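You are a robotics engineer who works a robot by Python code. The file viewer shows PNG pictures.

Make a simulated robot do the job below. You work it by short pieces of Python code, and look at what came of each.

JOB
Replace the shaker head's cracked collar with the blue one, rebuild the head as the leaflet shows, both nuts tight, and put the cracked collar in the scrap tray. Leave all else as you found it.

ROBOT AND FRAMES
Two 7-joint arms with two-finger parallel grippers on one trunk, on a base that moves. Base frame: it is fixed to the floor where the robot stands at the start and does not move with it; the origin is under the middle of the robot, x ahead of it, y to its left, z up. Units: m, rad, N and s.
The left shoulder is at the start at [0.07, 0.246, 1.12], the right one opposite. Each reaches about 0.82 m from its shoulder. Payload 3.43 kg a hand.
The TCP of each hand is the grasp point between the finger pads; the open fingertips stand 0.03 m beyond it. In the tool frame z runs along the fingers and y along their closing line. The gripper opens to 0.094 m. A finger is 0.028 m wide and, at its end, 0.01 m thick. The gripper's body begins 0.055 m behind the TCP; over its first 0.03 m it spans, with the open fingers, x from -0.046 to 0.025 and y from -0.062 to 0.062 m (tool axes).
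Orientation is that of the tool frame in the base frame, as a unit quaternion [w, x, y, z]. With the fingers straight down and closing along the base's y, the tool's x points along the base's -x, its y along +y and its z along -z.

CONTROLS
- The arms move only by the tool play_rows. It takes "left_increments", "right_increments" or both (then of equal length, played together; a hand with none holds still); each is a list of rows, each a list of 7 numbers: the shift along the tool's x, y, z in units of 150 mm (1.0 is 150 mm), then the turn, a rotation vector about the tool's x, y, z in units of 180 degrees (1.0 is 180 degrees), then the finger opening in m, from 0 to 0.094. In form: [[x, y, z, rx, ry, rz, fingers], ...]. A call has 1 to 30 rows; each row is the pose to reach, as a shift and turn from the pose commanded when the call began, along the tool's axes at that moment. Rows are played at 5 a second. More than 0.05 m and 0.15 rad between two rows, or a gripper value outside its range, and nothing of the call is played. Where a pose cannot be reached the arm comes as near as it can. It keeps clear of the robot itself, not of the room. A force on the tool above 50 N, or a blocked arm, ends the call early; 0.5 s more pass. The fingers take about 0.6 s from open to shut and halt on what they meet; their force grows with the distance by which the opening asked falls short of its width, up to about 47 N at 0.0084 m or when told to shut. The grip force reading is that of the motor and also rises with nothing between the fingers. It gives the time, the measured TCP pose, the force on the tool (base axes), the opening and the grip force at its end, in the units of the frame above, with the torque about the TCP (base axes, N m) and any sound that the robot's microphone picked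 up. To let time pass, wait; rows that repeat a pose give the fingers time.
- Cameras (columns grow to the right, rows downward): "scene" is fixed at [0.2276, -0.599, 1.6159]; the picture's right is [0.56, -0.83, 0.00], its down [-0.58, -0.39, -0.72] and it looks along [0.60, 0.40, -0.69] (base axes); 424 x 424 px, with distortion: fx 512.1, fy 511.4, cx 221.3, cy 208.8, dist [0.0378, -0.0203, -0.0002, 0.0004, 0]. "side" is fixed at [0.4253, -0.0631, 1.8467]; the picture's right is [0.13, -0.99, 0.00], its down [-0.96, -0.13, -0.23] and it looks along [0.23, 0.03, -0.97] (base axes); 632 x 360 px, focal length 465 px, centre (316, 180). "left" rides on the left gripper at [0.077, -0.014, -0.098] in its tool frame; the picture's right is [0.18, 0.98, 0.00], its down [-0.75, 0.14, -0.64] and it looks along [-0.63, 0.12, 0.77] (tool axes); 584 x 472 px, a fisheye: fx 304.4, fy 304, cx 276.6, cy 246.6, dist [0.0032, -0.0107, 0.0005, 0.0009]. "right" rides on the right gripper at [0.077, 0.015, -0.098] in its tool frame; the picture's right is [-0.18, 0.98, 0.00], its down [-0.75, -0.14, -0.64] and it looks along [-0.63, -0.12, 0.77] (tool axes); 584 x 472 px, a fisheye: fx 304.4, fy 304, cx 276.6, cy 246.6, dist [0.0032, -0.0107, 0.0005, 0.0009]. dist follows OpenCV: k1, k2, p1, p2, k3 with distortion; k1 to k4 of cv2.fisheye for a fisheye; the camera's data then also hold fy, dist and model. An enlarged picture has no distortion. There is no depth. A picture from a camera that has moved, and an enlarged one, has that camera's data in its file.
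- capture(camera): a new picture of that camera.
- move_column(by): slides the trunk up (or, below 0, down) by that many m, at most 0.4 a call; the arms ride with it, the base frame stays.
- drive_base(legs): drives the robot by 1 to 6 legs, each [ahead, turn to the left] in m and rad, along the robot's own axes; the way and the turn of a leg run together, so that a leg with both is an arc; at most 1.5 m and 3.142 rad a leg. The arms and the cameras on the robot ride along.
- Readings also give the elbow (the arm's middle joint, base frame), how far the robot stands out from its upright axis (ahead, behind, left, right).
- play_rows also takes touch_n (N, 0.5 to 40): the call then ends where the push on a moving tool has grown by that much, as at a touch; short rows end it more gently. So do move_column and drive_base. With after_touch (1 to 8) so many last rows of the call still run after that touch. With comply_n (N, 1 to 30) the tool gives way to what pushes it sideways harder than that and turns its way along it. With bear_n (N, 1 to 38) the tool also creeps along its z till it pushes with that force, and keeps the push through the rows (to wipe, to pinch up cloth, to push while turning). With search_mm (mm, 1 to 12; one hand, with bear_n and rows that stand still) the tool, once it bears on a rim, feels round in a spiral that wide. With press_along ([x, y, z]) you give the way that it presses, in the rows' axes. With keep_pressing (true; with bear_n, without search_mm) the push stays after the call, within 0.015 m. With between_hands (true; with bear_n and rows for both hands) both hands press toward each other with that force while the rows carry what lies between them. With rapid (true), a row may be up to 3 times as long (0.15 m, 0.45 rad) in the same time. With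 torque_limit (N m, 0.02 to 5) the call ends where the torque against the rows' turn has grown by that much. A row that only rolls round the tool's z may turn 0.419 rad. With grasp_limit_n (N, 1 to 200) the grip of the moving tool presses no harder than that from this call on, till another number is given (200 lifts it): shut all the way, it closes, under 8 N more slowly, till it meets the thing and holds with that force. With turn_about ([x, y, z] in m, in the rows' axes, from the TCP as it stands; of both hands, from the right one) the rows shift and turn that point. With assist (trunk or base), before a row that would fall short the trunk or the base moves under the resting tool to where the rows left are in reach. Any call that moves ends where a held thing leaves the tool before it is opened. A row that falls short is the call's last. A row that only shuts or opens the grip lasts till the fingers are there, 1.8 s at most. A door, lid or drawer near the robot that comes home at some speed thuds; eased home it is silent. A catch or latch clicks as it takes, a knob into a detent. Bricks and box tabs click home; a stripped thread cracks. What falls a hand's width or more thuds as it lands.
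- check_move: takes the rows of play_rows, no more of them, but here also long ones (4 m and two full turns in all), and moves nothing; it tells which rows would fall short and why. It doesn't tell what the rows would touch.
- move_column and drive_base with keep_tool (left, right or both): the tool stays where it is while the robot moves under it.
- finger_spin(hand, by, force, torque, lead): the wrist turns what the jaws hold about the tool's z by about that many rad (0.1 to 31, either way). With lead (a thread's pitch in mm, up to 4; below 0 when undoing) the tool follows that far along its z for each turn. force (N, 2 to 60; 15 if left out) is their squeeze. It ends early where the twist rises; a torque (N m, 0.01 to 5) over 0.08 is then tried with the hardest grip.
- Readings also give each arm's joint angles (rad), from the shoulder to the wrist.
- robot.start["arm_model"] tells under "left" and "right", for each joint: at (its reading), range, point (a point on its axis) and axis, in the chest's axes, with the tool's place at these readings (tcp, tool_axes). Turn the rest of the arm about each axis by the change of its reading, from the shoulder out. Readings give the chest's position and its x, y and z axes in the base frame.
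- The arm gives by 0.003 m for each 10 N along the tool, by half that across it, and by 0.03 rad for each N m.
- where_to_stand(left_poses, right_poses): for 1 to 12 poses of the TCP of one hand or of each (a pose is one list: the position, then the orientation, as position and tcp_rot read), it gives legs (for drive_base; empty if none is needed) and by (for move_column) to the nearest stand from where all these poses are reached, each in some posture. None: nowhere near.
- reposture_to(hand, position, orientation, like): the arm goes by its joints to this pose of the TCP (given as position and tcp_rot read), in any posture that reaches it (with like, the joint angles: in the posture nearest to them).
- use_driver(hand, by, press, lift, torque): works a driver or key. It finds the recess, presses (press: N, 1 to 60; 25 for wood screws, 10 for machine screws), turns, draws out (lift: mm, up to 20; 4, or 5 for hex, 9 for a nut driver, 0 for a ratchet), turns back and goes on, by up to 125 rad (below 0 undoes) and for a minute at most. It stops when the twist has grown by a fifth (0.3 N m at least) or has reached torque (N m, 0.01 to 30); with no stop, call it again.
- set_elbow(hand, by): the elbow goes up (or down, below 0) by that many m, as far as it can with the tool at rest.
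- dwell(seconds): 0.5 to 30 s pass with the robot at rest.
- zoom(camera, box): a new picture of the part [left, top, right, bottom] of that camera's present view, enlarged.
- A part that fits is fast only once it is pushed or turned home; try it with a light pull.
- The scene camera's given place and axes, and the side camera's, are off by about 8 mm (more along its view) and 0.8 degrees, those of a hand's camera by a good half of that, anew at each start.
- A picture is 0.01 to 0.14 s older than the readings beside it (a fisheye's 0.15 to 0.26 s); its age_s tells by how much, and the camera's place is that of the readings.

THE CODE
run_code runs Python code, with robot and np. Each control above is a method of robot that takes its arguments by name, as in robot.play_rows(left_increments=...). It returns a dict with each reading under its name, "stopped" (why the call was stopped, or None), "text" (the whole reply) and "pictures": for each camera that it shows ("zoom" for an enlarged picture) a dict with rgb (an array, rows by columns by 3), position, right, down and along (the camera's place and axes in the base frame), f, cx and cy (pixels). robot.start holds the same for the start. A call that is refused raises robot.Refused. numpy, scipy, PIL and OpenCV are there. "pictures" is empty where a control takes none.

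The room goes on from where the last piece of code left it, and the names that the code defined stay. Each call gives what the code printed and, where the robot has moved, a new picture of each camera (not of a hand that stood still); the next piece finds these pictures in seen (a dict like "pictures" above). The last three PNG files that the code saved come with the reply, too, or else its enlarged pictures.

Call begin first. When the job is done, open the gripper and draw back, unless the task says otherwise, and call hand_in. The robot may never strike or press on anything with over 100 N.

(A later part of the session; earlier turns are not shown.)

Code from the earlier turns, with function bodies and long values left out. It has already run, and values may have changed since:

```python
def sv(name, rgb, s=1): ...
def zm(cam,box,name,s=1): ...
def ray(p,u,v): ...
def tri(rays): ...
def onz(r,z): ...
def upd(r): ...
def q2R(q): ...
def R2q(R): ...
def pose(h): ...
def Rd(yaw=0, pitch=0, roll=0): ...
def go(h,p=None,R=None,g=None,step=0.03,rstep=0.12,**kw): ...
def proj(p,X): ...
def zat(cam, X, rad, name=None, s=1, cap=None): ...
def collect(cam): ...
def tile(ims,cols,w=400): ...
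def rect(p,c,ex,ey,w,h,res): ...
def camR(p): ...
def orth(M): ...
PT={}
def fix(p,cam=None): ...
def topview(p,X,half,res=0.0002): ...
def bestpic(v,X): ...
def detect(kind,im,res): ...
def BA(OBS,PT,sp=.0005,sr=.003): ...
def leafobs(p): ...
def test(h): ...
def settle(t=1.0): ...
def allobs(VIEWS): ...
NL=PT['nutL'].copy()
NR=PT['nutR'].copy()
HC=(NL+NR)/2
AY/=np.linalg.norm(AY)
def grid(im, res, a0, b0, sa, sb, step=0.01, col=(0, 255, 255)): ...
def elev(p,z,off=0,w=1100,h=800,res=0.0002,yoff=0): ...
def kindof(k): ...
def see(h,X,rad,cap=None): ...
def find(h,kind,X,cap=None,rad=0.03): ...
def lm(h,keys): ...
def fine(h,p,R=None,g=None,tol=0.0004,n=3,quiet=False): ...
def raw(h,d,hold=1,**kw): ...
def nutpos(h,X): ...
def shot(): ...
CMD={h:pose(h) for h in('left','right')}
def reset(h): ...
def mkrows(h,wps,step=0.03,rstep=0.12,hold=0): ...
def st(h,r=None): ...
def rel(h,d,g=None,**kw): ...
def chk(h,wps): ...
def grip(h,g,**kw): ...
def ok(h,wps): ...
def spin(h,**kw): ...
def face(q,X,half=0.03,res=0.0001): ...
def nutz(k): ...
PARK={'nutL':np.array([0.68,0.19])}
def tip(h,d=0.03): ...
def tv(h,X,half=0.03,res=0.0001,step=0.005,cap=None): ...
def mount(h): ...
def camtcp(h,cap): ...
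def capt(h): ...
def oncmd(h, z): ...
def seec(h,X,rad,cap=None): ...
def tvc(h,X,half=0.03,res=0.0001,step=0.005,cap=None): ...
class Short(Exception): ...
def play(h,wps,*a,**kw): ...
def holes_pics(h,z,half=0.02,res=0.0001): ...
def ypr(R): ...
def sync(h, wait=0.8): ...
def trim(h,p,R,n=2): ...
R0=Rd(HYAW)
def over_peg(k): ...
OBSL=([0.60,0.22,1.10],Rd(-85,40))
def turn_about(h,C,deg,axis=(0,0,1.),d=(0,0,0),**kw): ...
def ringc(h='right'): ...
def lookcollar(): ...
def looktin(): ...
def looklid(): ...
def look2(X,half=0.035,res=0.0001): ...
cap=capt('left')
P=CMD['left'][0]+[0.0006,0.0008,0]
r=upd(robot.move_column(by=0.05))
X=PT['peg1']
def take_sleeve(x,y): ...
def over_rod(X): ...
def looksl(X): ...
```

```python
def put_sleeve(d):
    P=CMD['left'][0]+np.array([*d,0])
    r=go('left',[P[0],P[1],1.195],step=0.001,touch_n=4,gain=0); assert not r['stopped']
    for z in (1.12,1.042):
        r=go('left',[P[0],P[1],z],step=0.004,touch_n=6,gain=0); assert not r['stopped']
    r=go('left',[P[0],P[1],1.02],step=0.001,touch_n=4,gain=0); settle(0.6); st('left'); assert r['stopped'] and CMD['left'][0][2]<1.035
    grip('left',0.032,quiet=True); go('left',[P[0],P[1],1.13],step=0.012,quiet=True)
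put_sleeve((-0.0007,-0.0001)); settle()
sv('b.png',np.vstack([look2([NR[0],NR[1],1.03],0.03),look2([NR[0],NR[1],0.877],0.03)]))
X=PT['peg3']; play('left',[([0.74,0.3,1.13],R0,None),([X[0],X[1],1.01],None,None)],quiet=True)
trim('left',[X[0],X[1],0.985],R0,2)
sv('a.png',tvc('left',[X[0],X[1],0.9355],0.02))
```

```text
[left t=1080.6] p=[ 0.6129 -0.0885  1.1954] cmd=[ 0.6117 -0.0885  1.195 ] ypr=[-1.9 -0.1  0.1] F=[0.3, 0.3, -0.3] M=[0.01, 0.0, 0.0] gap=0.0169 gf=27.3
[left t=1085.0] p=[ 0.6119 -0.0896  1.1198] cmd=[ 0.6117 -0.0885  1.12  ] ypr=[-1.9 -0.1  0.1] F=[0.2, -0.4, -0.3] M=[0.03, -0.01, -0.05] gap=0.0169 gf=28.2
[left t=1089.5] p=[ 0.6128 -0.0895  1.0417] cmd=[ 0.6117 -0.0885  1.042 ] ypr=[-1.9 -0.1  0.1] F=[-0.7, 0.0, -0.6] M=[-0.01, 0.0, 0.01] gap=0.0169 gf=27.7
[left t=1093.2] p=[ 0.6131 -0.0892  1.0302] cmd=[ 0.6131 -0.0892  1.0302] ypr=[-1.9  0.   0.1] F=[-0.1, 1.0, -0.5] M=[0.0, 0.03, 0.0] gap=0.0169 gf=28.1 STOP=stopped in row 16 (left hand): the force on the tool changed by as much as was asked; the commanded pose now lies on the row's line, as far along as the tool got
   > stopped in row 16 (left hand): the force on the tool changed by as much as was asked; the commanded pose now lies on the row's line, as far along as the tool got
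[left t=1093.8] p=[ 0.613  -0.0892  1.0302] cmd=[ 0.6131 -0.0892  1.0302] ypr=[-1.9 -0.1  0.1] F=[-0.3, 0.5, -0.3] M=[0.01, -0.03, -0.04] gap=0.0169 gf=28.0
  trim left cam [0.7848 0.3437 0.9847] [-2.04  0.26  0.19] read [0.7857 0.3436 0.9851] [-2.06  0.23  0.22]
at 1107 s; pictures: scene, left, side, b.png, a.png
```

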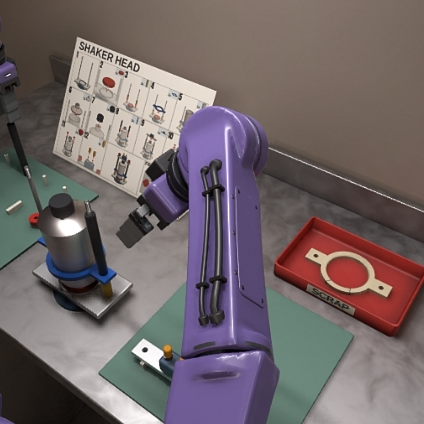

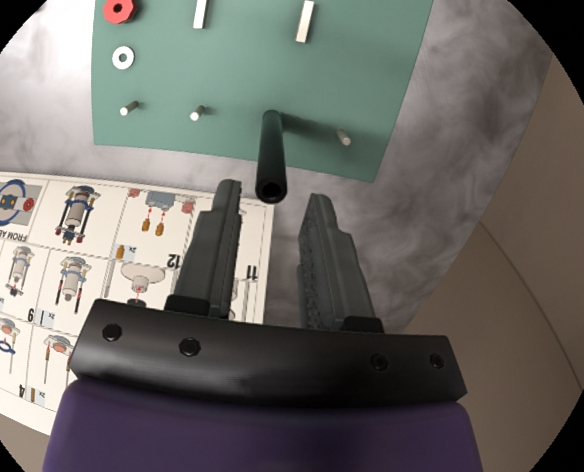

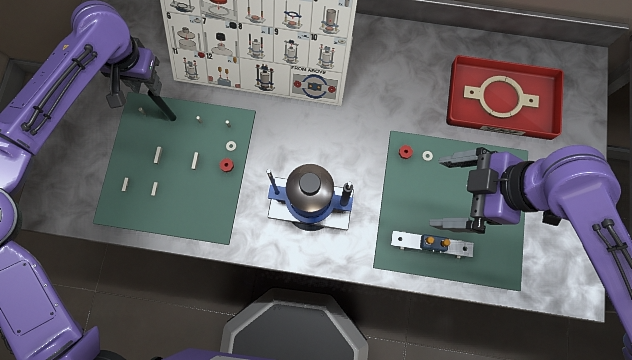

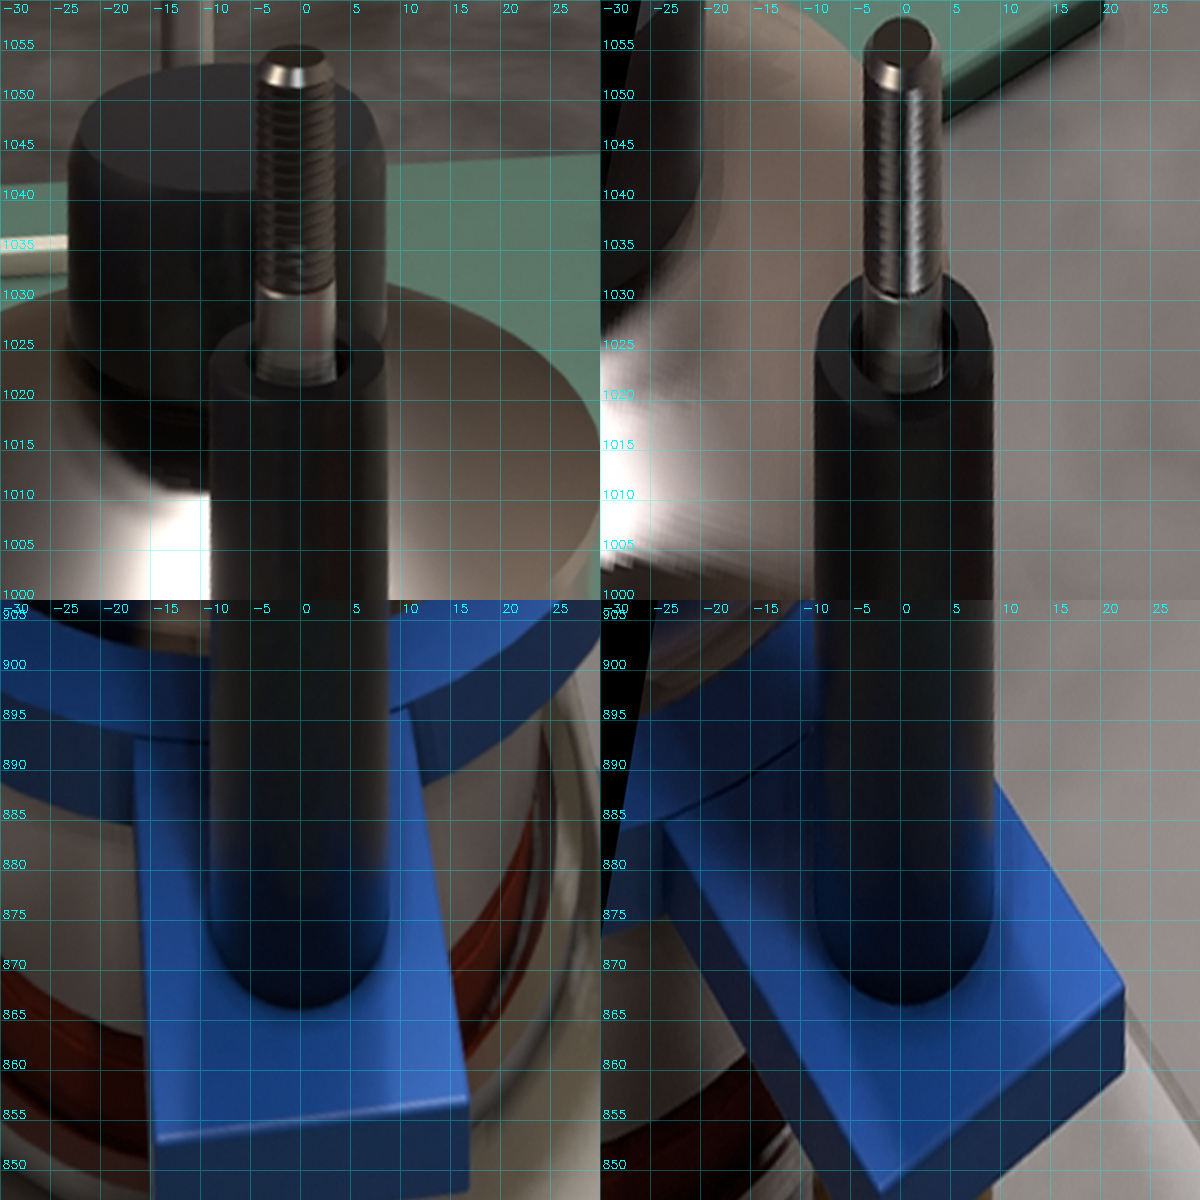

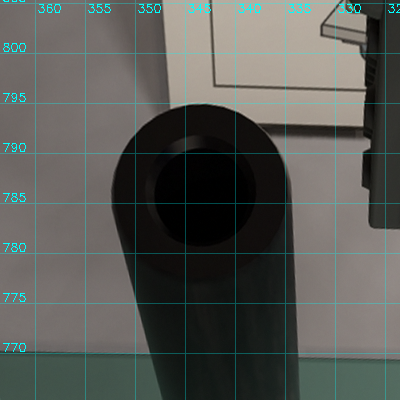

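```python
take_sleeve(0.7857,0.3434); over_rod(NL)
```

```text
[left t=1108.9] p=[0.7865 0.3423 0.9421] cmd=[0.7857 0.3434 0.942 ] ypr=[-2.1  0.2  0.2] F=[-0.6, 0.3, -0.1] M=[-0.01, -0.01, 0.01] gap=0.0318 gf=0.0
[left t=1110.0] p=[0.7865 0.3422 0.9421] cmd=[0.7857 0.3434 0.942 ] ypr=[-1.9  0.1  0.3] F=[-0.9, 0.2, 0.7] M=[0.03, 0.05, 0.0] gap=0.0169 gf=27.9
[left t=1113.0] p=[0.786  0.3428 0.9908] cmd=[0.7857 0.3434 0.99  ] ypr=[-2.2  0.1  0.1] F=[-0.4, 0.0, -0.9] M=[0.0, 0.03, -0.05] gap=0.0169 gf=27.8
  trim left cam [0.616  0.0548 1.2195] [-2.09  0.11  0.18] read [0.6179 0.0541 1.2206] [-2.18  0.12  0.23]
at 1122 s; pictures: scene, left, side, a.png, b.png
```

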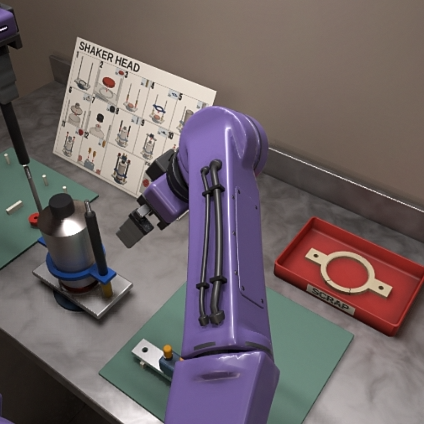

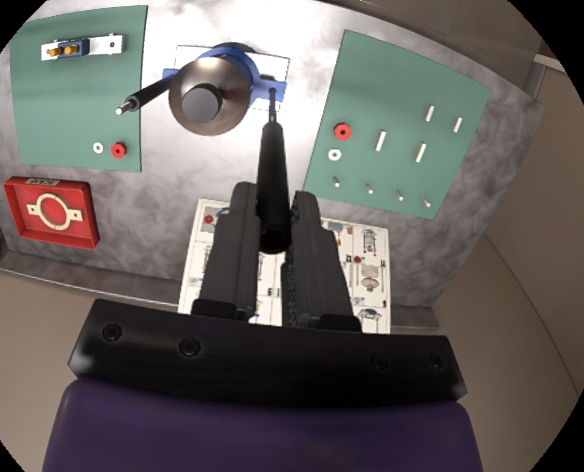

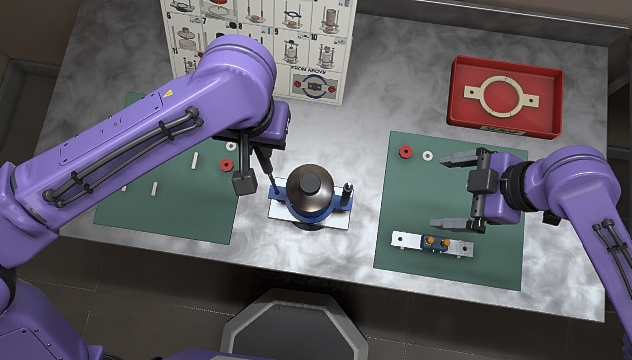

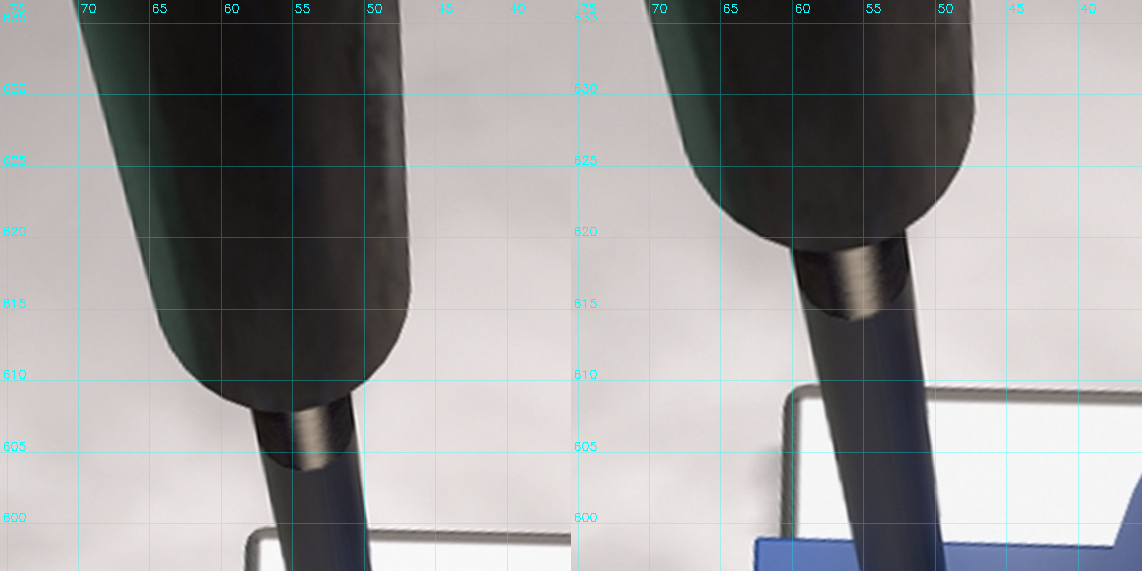

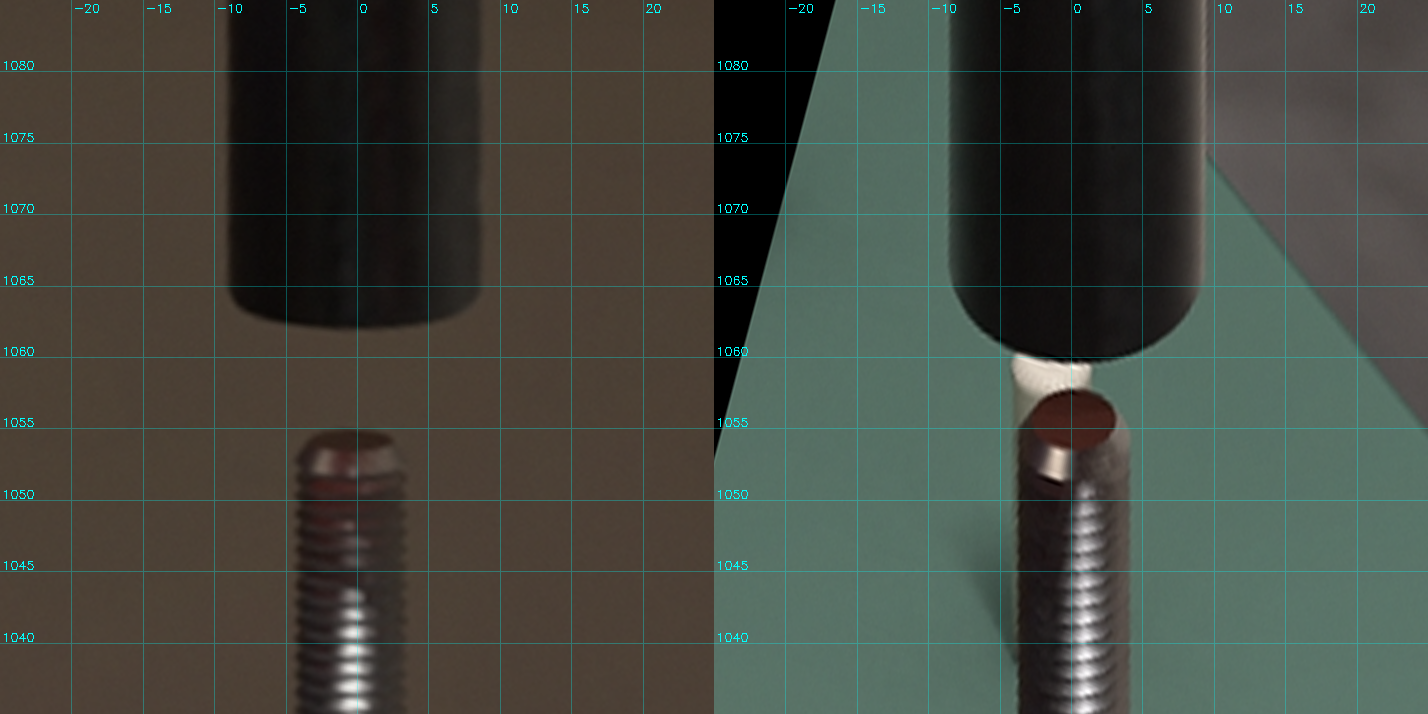

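```python
put_sleeve((-0.0001,0.0)); settle()
sv('b.png',look2([NL[0],NL[1],1.03],0.03))
go('left',[0.6,0.2,1.18],Rd(-40,15),0.094,quiet=True); go('right',[0.58,-0.29,1.13],Rd(30,10),0.07,quiet=True)
r=upd(robot.move_column(by=-0.05)); reset('left'); reset('right')
go('left',*OBSL,quiet=True)
go('right',[0.556,-0.2964,0.95],R0,0.07,quiet=True); trim('right',[0.556,-0.2964,0.905],R0,2)
cap=capt('right'); sv('a.png',np.hstack([tvc('right',[0.556+s*0.072*AY[0],-0.2964+s*0.072*AY[1],0.8115],0.02,cap=cap) for s in(1,-1)]))
```

```text
[left t=1127.3] p=[0.6179 0.055  1.1962] cmd=[0.6165 0.0555 1.195 ] ypr=[-2.1  0.1  0.1] F=[0.3, -0.7, -0.8] M=[0.0, -0.04, 0.0] gap=0.0169 gf=27.9
[left t=1131.5] p=[0.6174 0.0558 1.1212] cmd=[0.6165 0.0555 1.12  ] ypr=[-2.1  0.1  0.2] F=[1.0, -0.2, -0.2] M=[-0.06, -0.03, -0.01] gap=0.0166 gf=26.5
[left t=1136.2] p=[0.6177 0.0564 1.0426] cmd=[0.6165 0.0555 1.042 ] ypr=[-1.9  0.   0.1] F=[-0.3, 0.1, -0.6] M=[-0.06, -0.02, 0.01] gap=0.0166 gf=26.9
[left t=1140.0] p=[0.6185 0.0562 1.0305] cmd=[0.6185 0.0562 1.0305] ypr=[-2.1  0.1  0.3] F=[-1.3, 0.6, 1.4] M=[0.01, 0.01, -0.02] gap=0.0166 gf=25.8 STOP=stopped in row 17 (left hand): the force on the tool changed by as much as was asked; the commanded pose now lies on the row's line, as far along as the tool got
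   > stopped in row 17 (left hand): the force on the tool changed by as much as was asked; the commanded pose now lies on the row's line, as far along as the tool got
[left t=1140.6] p=[0.6184 0.0562 1.0305] cmd=[0.6185 0.0562 1.0305] ypr=[-2.1  0.1  0.3] F=[0.7, -0.2, 0.7] M=[0.02, 0.0, -0.01] gap=0.0166 gf=26.7
  trim right cam [ 0.5565 -0.2966  0.9045] [-1.9  -0.18  0.18] read [ 0.5557 -0.2963  0.9048] [-1.95 -0.11  0.12]
at 1158 s; pictures: scene, right, left, side, b.png, a.png
```

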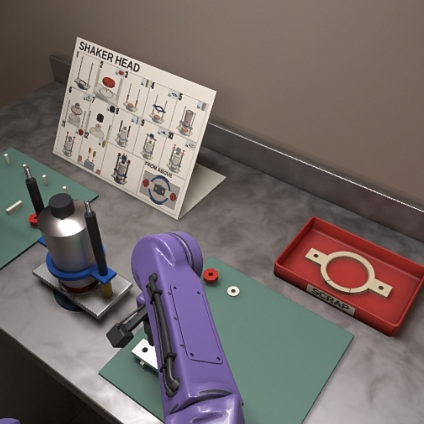

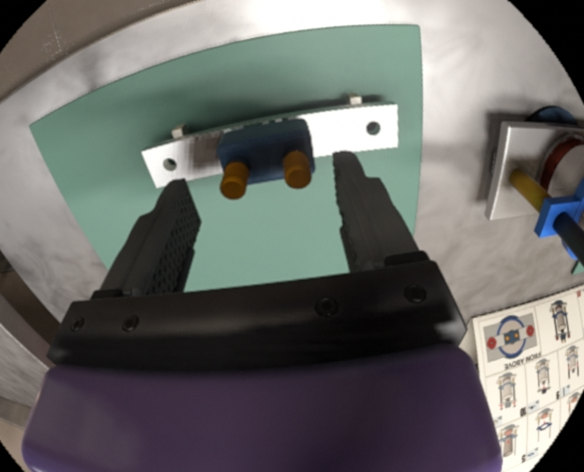

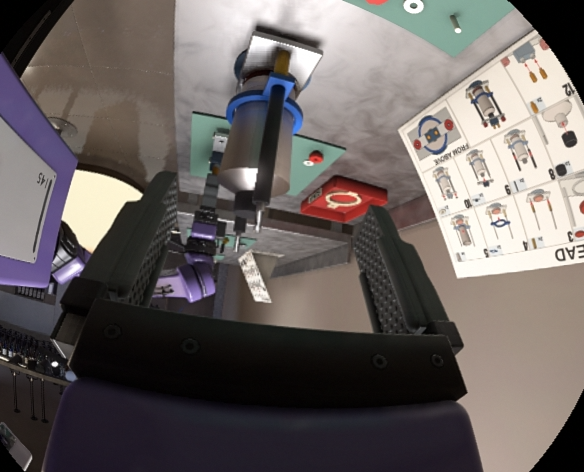

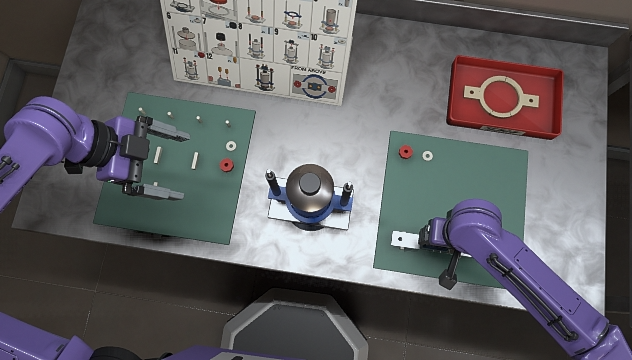

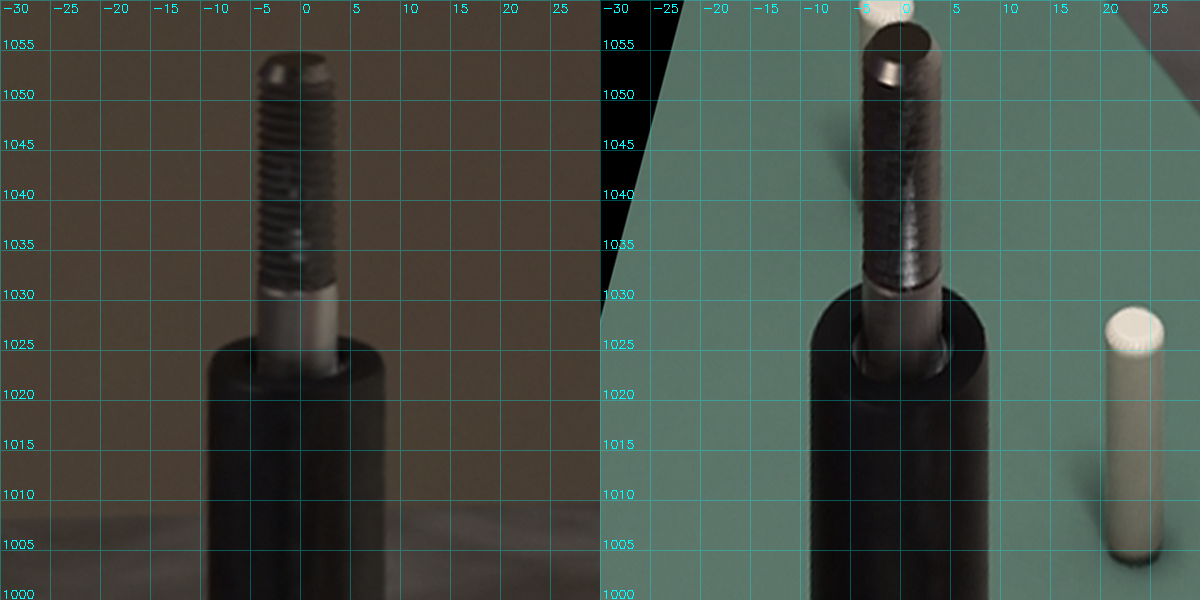

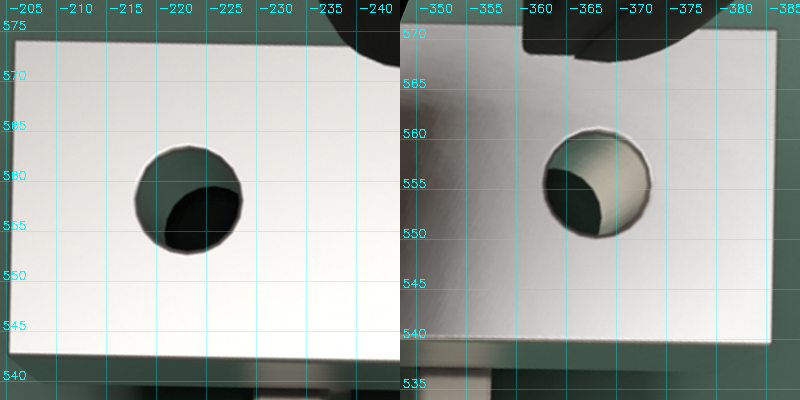

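```python
r=go('right',[0.5565,-0.2956,0.8475],Rd(-1.0),step=0.006,touch_n=4,gain=0); assert not r['stopped']
grip('right',0.0); rel('right',[0,0,0.02],step=0.005,gain=0)
play('right',[([0.57,-0.295,1.14],R0,None),([HC[0],HC[1],1.14],R0,None)],step=0.024,quiet=True)
trim('right',[HC[0],HC[1],1.112],R0,2)
def lookbar():
    zt_=CMD['right'][0][2]-0.036; cap=capt('right')
    sv('a.png',np.vstack([np.hstack([tvc('right',[X[0],X[1],z],0.025,cap=cap) for X in(NL,NR)]) for z in (zt_,1.0245)]))
    cap=capt('left'); ims=[]
    for X in (NL,NR):
        q=see('left',[X[0],X[1],1.065],0.03,cap); ims.append(face(q,[X[0],X[1],1.065],0.025,0.00007))
    sv('b.png',np.hstack(ims))
    cap=capt('scene'); sv('c.png',np.hstack([face(see('scene',[X[0],X[1],1.065],0.035,cap),[X[0],X[1],1.065],0.025,0.0001) for X in (NL,NR)]))
lookbar()
```

```text
[right t=1161.2] p=[ 0.5565 -0.2953  0.8472] cmd=[ 0.5565 -0.2956  0.8475] ypr=[-1.   0.1  0.1] F=[-0.4, 0.7, -0.1] M=[-0.01, 0.0, -0.03] gap=0.07 gf=0.0
[right t=1162.4] p=[ 0.5565 -0.2952  0.8472] cmd=[ 0.5565 -0.2956  0.8475] ypr=[-1.   0.1  0.1] F=[0.8, 0.0, 0.6] M=[-0.04, 0.0, -0.03] gap=0.0558 gf=47.1
[right t=1163.7] p=[ 0.5574 -0.2947  0.8676] cmd=[ 0.5565 -0.2956  0.8675] ypr=[-1.   0.1  0.1] F=[0.0, 1.2, -2.7] M=[0.03, 0.04, 0.01] gap=0.0558 gf=47.3
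  trim right cam [ 0.6156 -0.0167  1.1118] [-1.96  0.21  0.15] read [ 0.6154 -0.0173  1.1111] [-1.95  0.    0.23]
at 1173 s; pictures: scene, right, side, a.png, b.png, c.png
```

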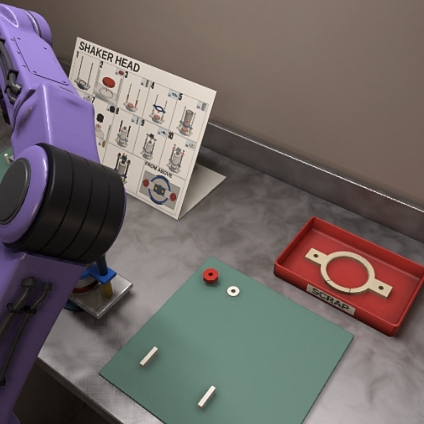

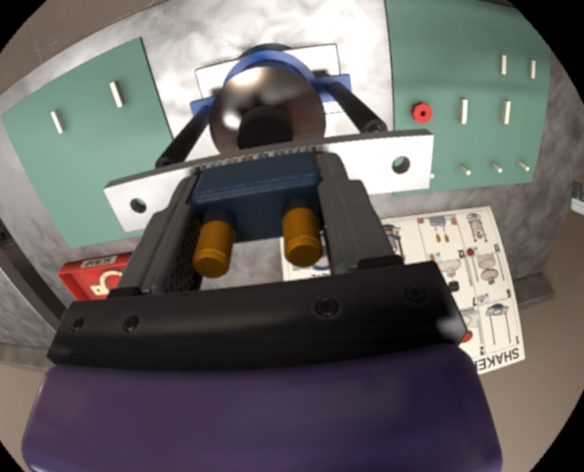

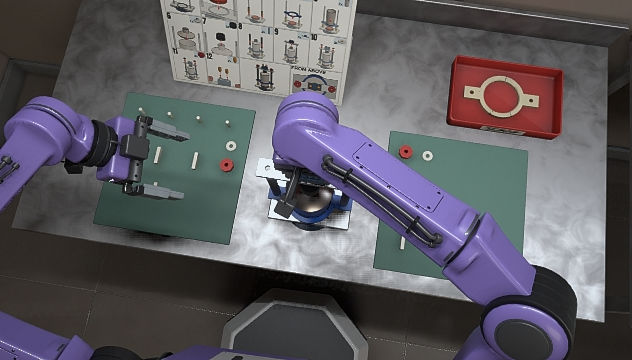

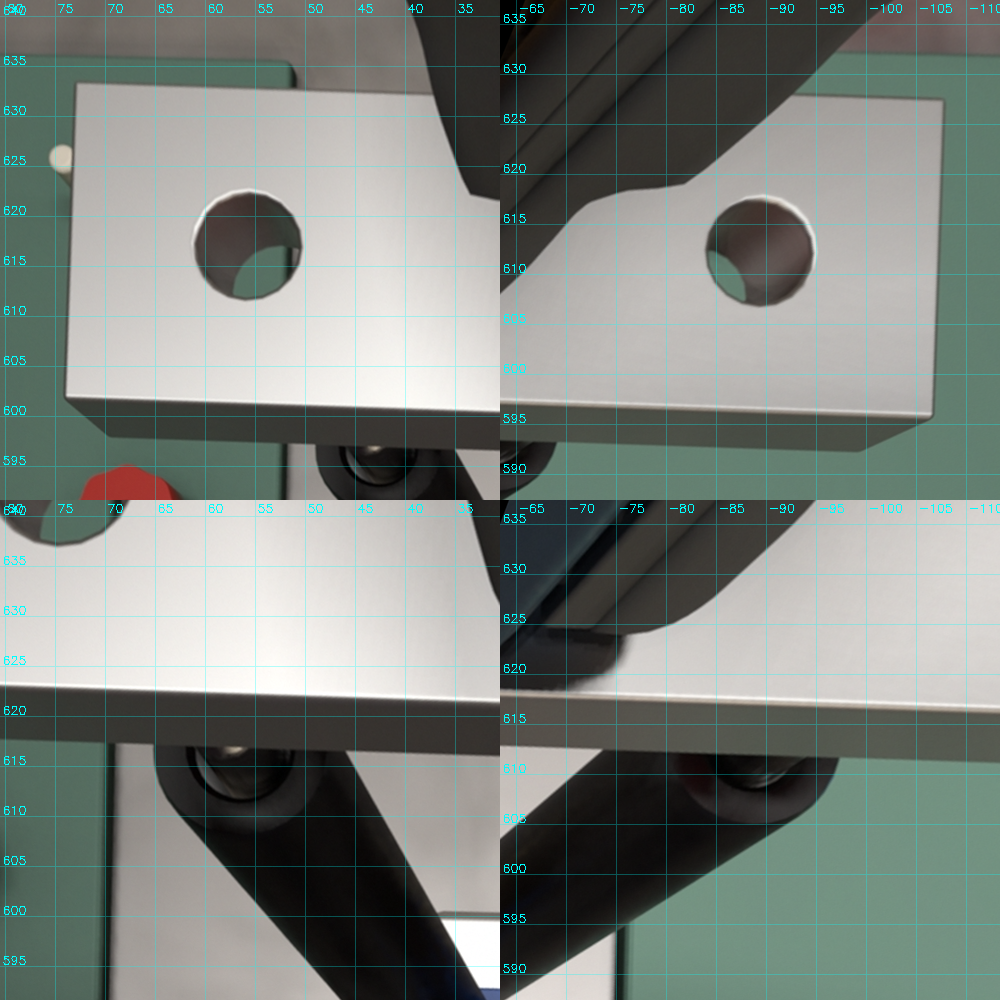

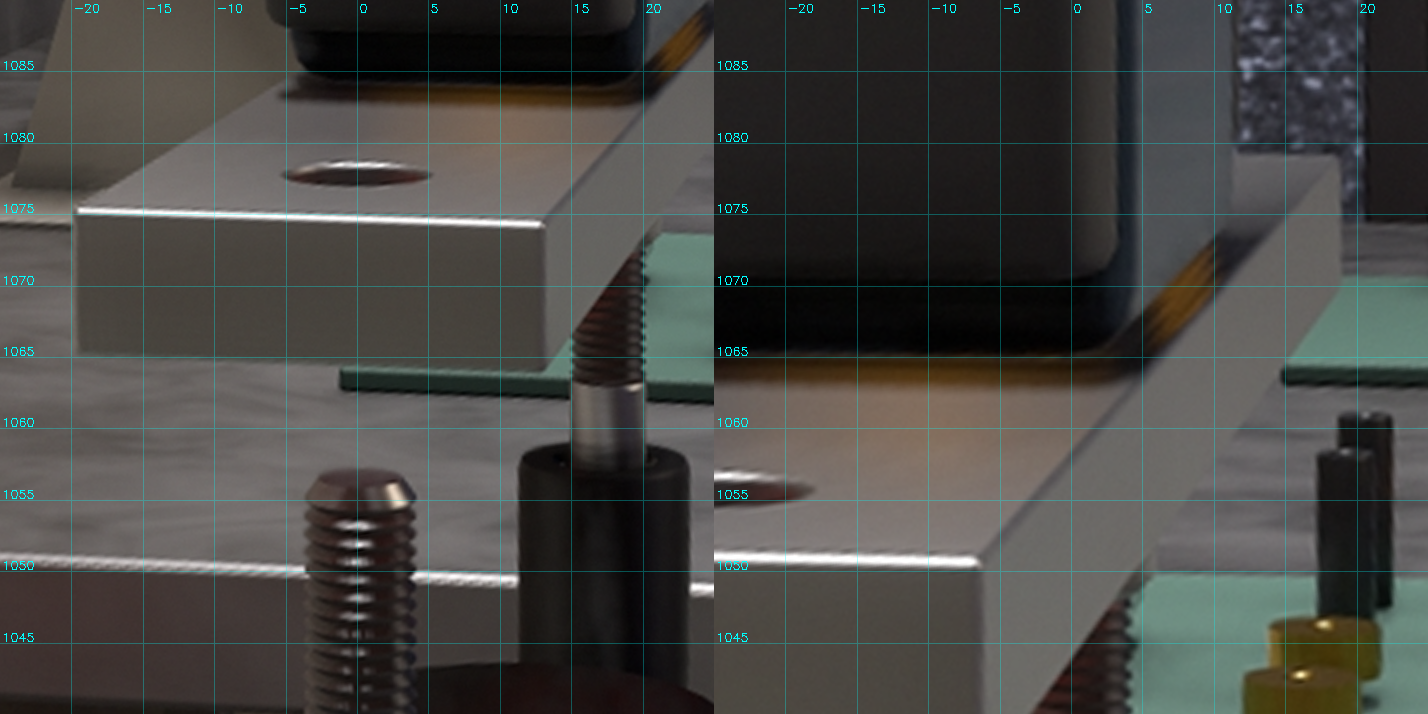

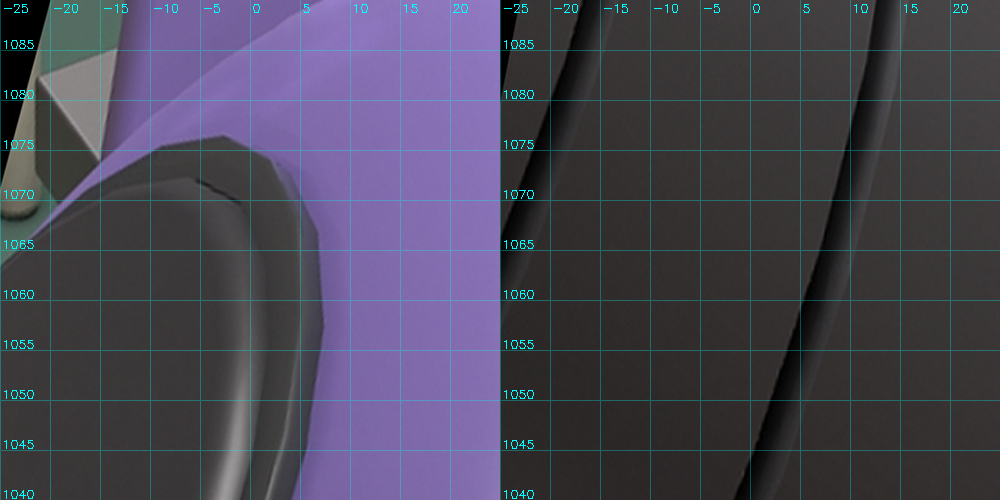

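```python
turn_about('right',CMD['right'][0],0.3,d=(0.0004,0.0006,0),quiet=True)
P=CMD['right'][0]
r=go('right',[P[0],P[1],1.088],step=0.001,touch_n=5,gain=0); assert not r['stopped']
r=go('right',[P[0],P[1],1.062],step=0.001,touch_n=6,gain=0); settle(0.6); st('right')
lookbar()
```

```text
[right t=1178.7] p=[ 0.6129 -0.0163  1.0878] cmd=[ 0.6149 -0.0158  1.088 ] ypr=[-1.5  0.1  0.2] F=[-0.8, -1.3, -3.4] M=[-0.01, -0.01, -0.01] gap=0.0558 gf=47.2
[right t=1183.5] p=[ 0.6154 -0.017   1.0709] cmd=[ 0.6154 -0.017   1.0709] ypr=[-1.5  0.1  0.1] F=[0.4, 0.4, -2.6] M=[-0.06, -0.01, 0.02] gap=0.0558 gf=46.8 STOP=stopped in row 22 (right hand): the force on the tool changed by as much as was asked; the commanded pose now lies on the row's line, as far along as the tool got
   > stopped in row 22 (right hand): the force on the tool changed by as much as was asked; the commanded pose now lies on the row's line, as far along as the tool got
[right t=1184.1] p=[ 0.6154 -0.0169  1.0709] cmd=[ 0.6154 -0.017   1.0709] ypr=[-1.5  0.1  0.1] F=[0.6, 0.4, -2.1] M=[-0.03, -0.01, 0.01] gap=0.0558 gf=46.8
at 1184 s; pictures: scene, right, side, a.png, b.png, c.png
```

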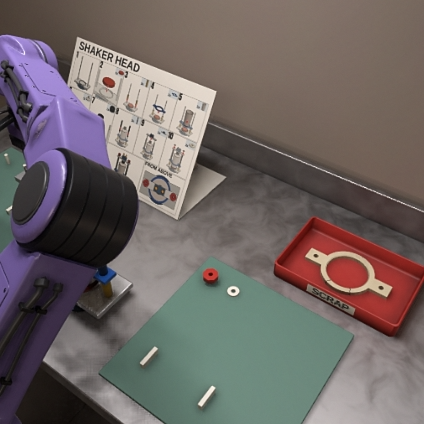

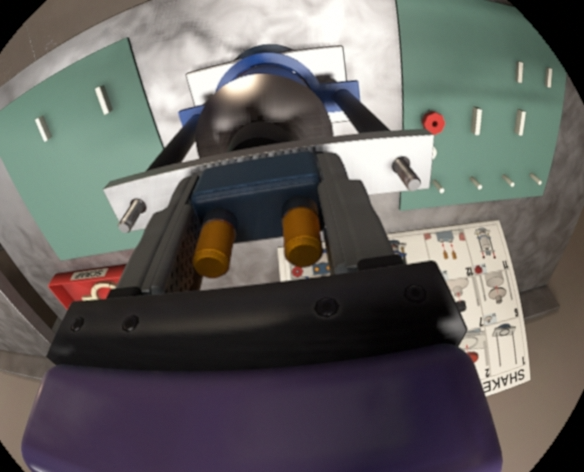

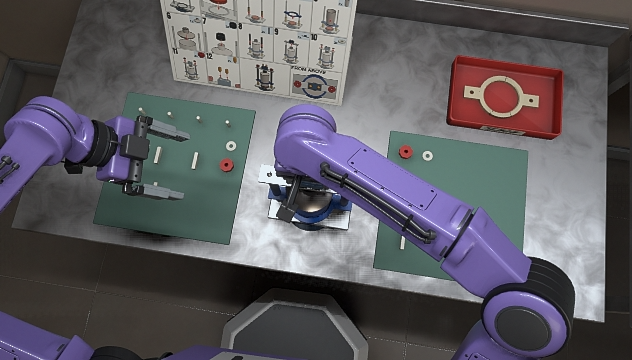

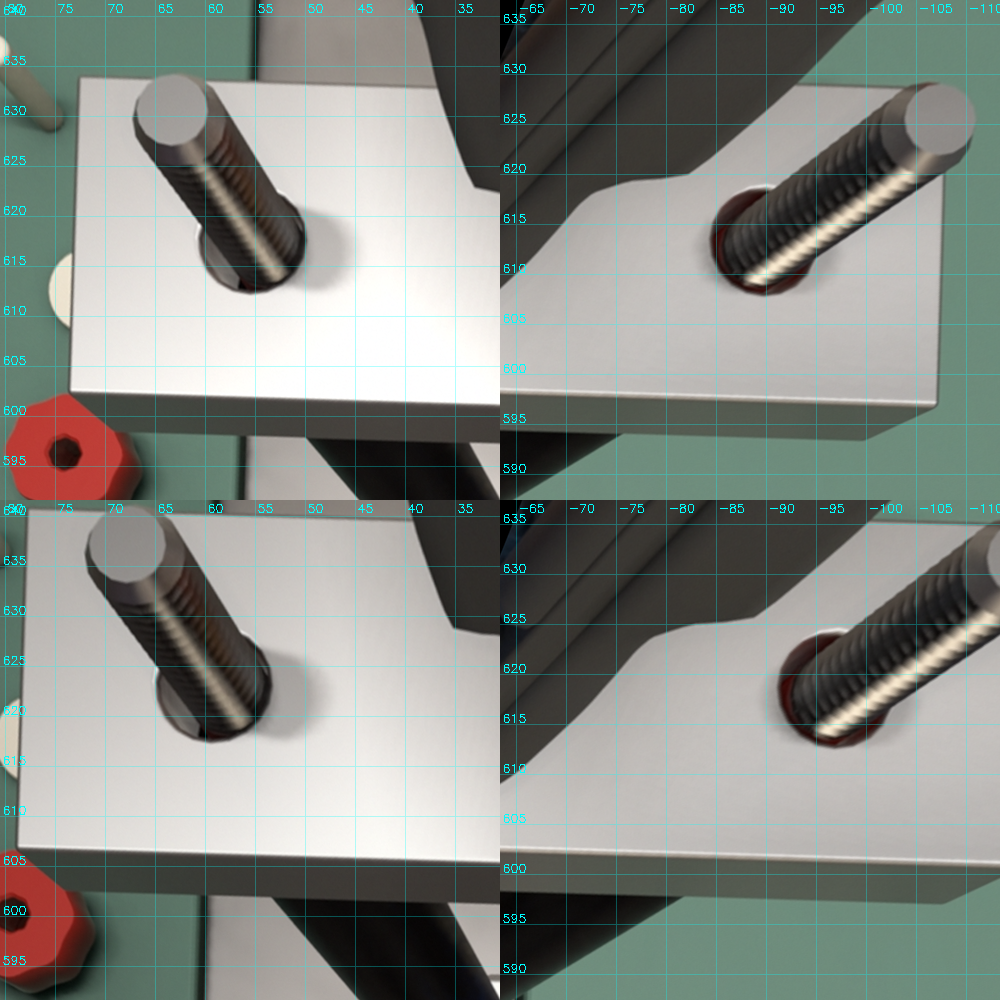

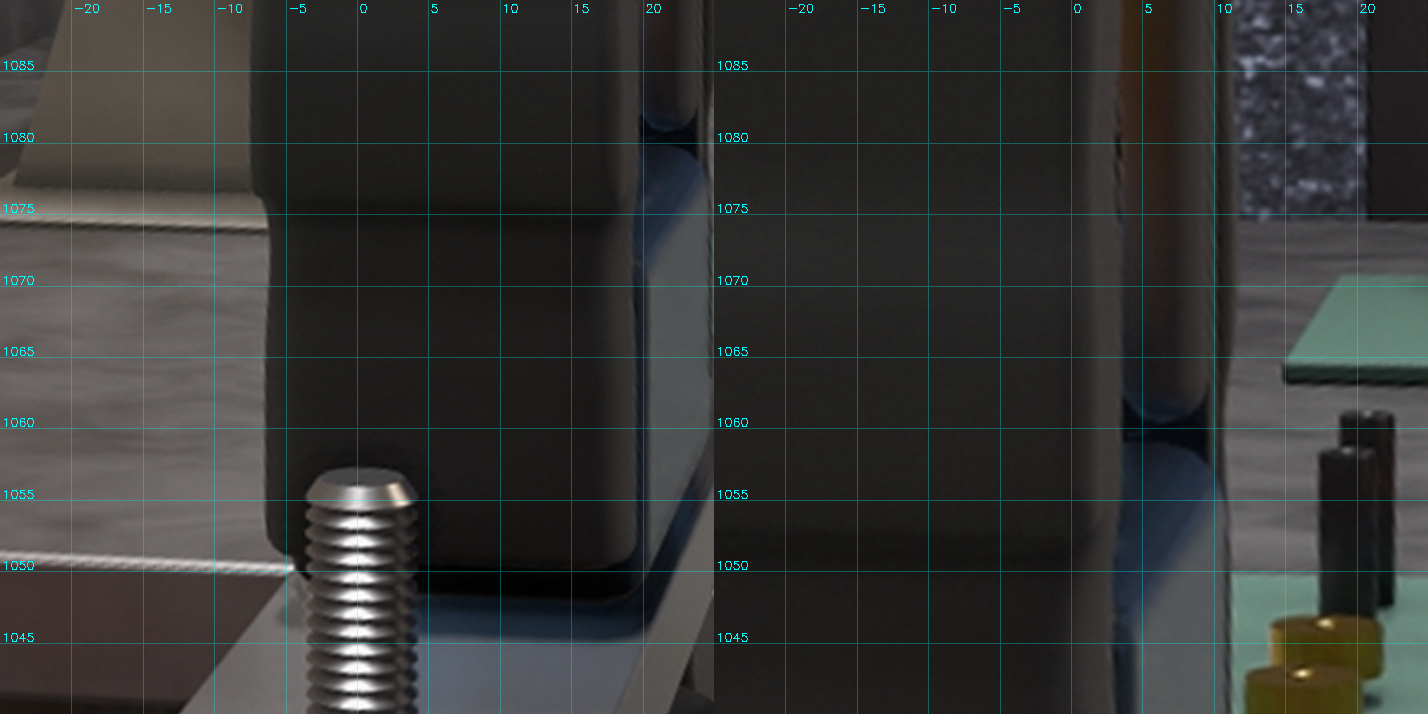

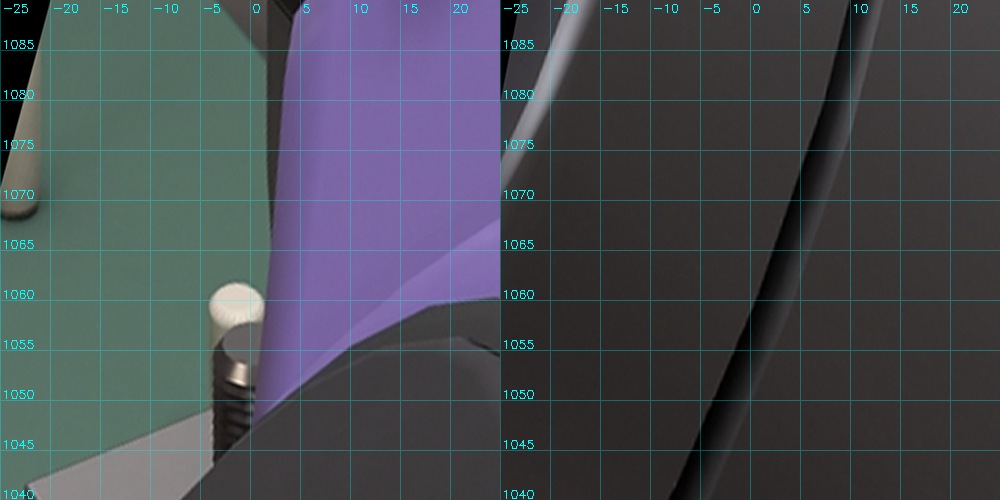

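```python
grip('right',0.07,quiet=True); rel('right',[0,0,0.08],step=0.012,quiet=True)
OBSL2=([0.54,0.145,1.12],Rd(-63,55))
if ok('left',[(*OBSL2,None)]): go('left',*OBSL2,quiet=True)
play('right',[([0.72,-0.25,1.15],R0,0.036),([*PARK['wR'],0.87],None,None)],quiet=True)
trim('right',[*PARK['wR'],0.84],R0,1)
sv('a.png',tvc('right',[*PARK['wR'],0.7918],0.02))
```

```text
every row is in reach
  trim right cam [ 0.7632 -0.273   0.8391] [-1.77 -0.18 -0.09] read [ 0.7615 -0.275   0.84  ] [-1.83 -0.34  0.01]
at 1195 s; pictures: scene, right, left, side, a.png
```

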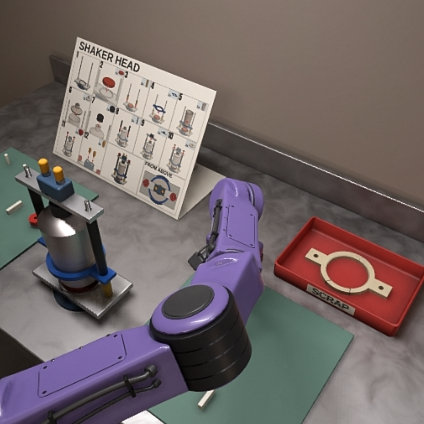

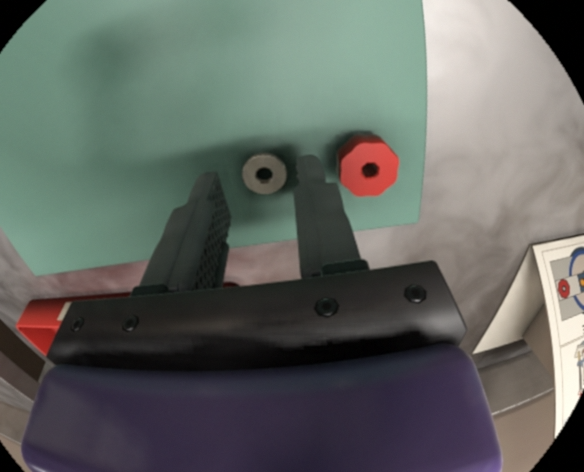

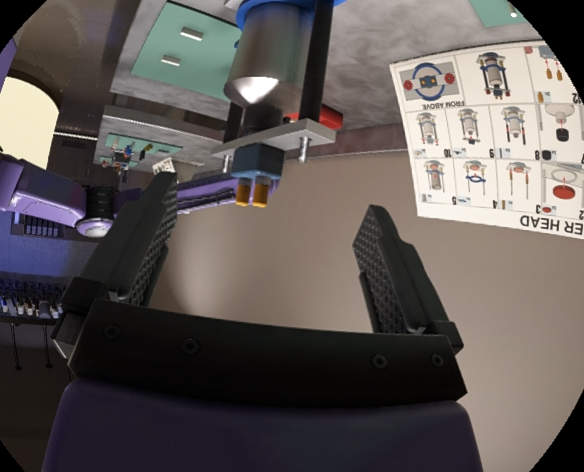

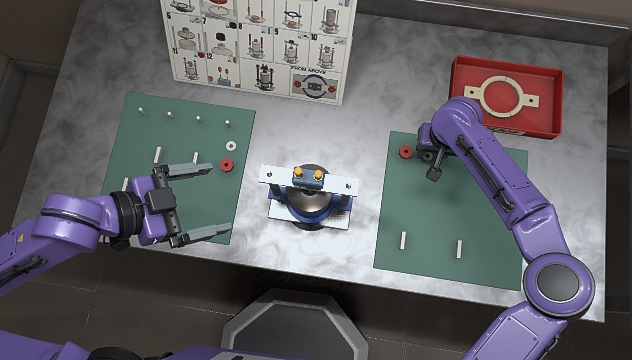

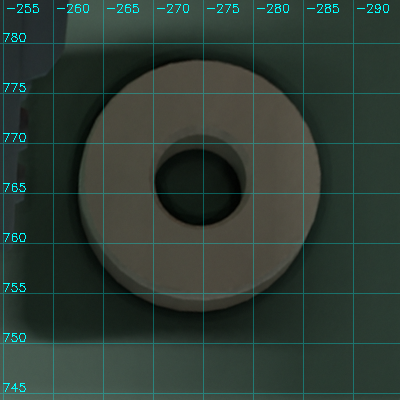

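```python
def take_washer(h,x,y):
    r=go(h,[x,y,0.826],R0,0.033,step=0.004,gain=0,quiet=True)
    r=go(h,[x,y,0.81],R0,step=0.001,touch_n=3,gain=0); assert r['stopped']
    CMD[h]=(np.array([x,y,CMD[h][0][2]]),R0)
    grip(h,0.0195); rel(h,[0,0,0.03],step=0.006,gain=0)
def other(h): return 'left' if h=='right' else 'right'
def lookw(h,X,dz,zr=1.0345):
    cap=capt(h); z=CMD[h][0][2]-dz
    a=np.hstack([tvc(h,[X[0],X[1],z],0.02,0.00007,cap=cap),tvc(h,[X[0],X[1],1.055],0.02,0.00007,cap=cap),tvc(h,[X[0],X[1],zr],0.02,0.00007,cap=cap)]); sv('a.png',a)
    Y=[X[0],X[1],1.055]; sv('b.png',np.hstack([face(see(c,Y,0.035),Y,0.025,0.00007) for c in (other(h),'scene')]))
take_washer('right',0.7659,-0.2747)
play('right',[([0.72,-0.25,1.13],None,None),([NR[0],NR[1],1.13],None,None)],quiet=True)
trim('right',[NR[0],NR[1],1.093],R0,2); lookw('right',NR,0.026)
```

```text
[right t=1199.3] p=[ 0.7642 -0.2749  0.8183] cmd=[ 0.7642 -0.2749  0.8183] ypr=[-1.8 -0.2  0. ] F=[-0.2, -0.7, 0.5] M=[0.01, -0.01, -0.01] gap=0.0335 gf=0.1 STOP=stopped in row 12 (right hand): the force on the tool changed by as much as was asked; the commanded pose now lies on the row's line, as far along as the tool got
   > stopped in row 12 (right hand): the force on the tool changed by as much as was asked; the commanded pose now lies on the row's line, as far along as the tool got
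[right t=1200.4] p=[ 0.7643 -0.2749  0.8183] cmd=[ 0.7659 -0.2747  0.8183] ypr=[-1.8 -0.2  0. ] F=[0.1, 0.3, 1.2] M=[0.0, 0.01, -0.02] gap=0.023 gf=16.7
[right t=1202.0] p=[ 0.7648 -0.2761  0.8471] cmd=[ 0.7659 -0.2747  0.8483] ypr=[-1.8 -0.2  0. ] F=[0.6, -0.2, -0.7] M=[0.02, -0.02, 0.03] gap=0.023 gf=17.1
  trim right cam [ 0.6131 -0.088   1.092 ] [-1.9   0.19  0.09] read [ 0.6116 -0.0895  1.0923] [-1.95  0.12  0.23]
at 1210 s; pictures: scene, right, side, a.png, b.png
```

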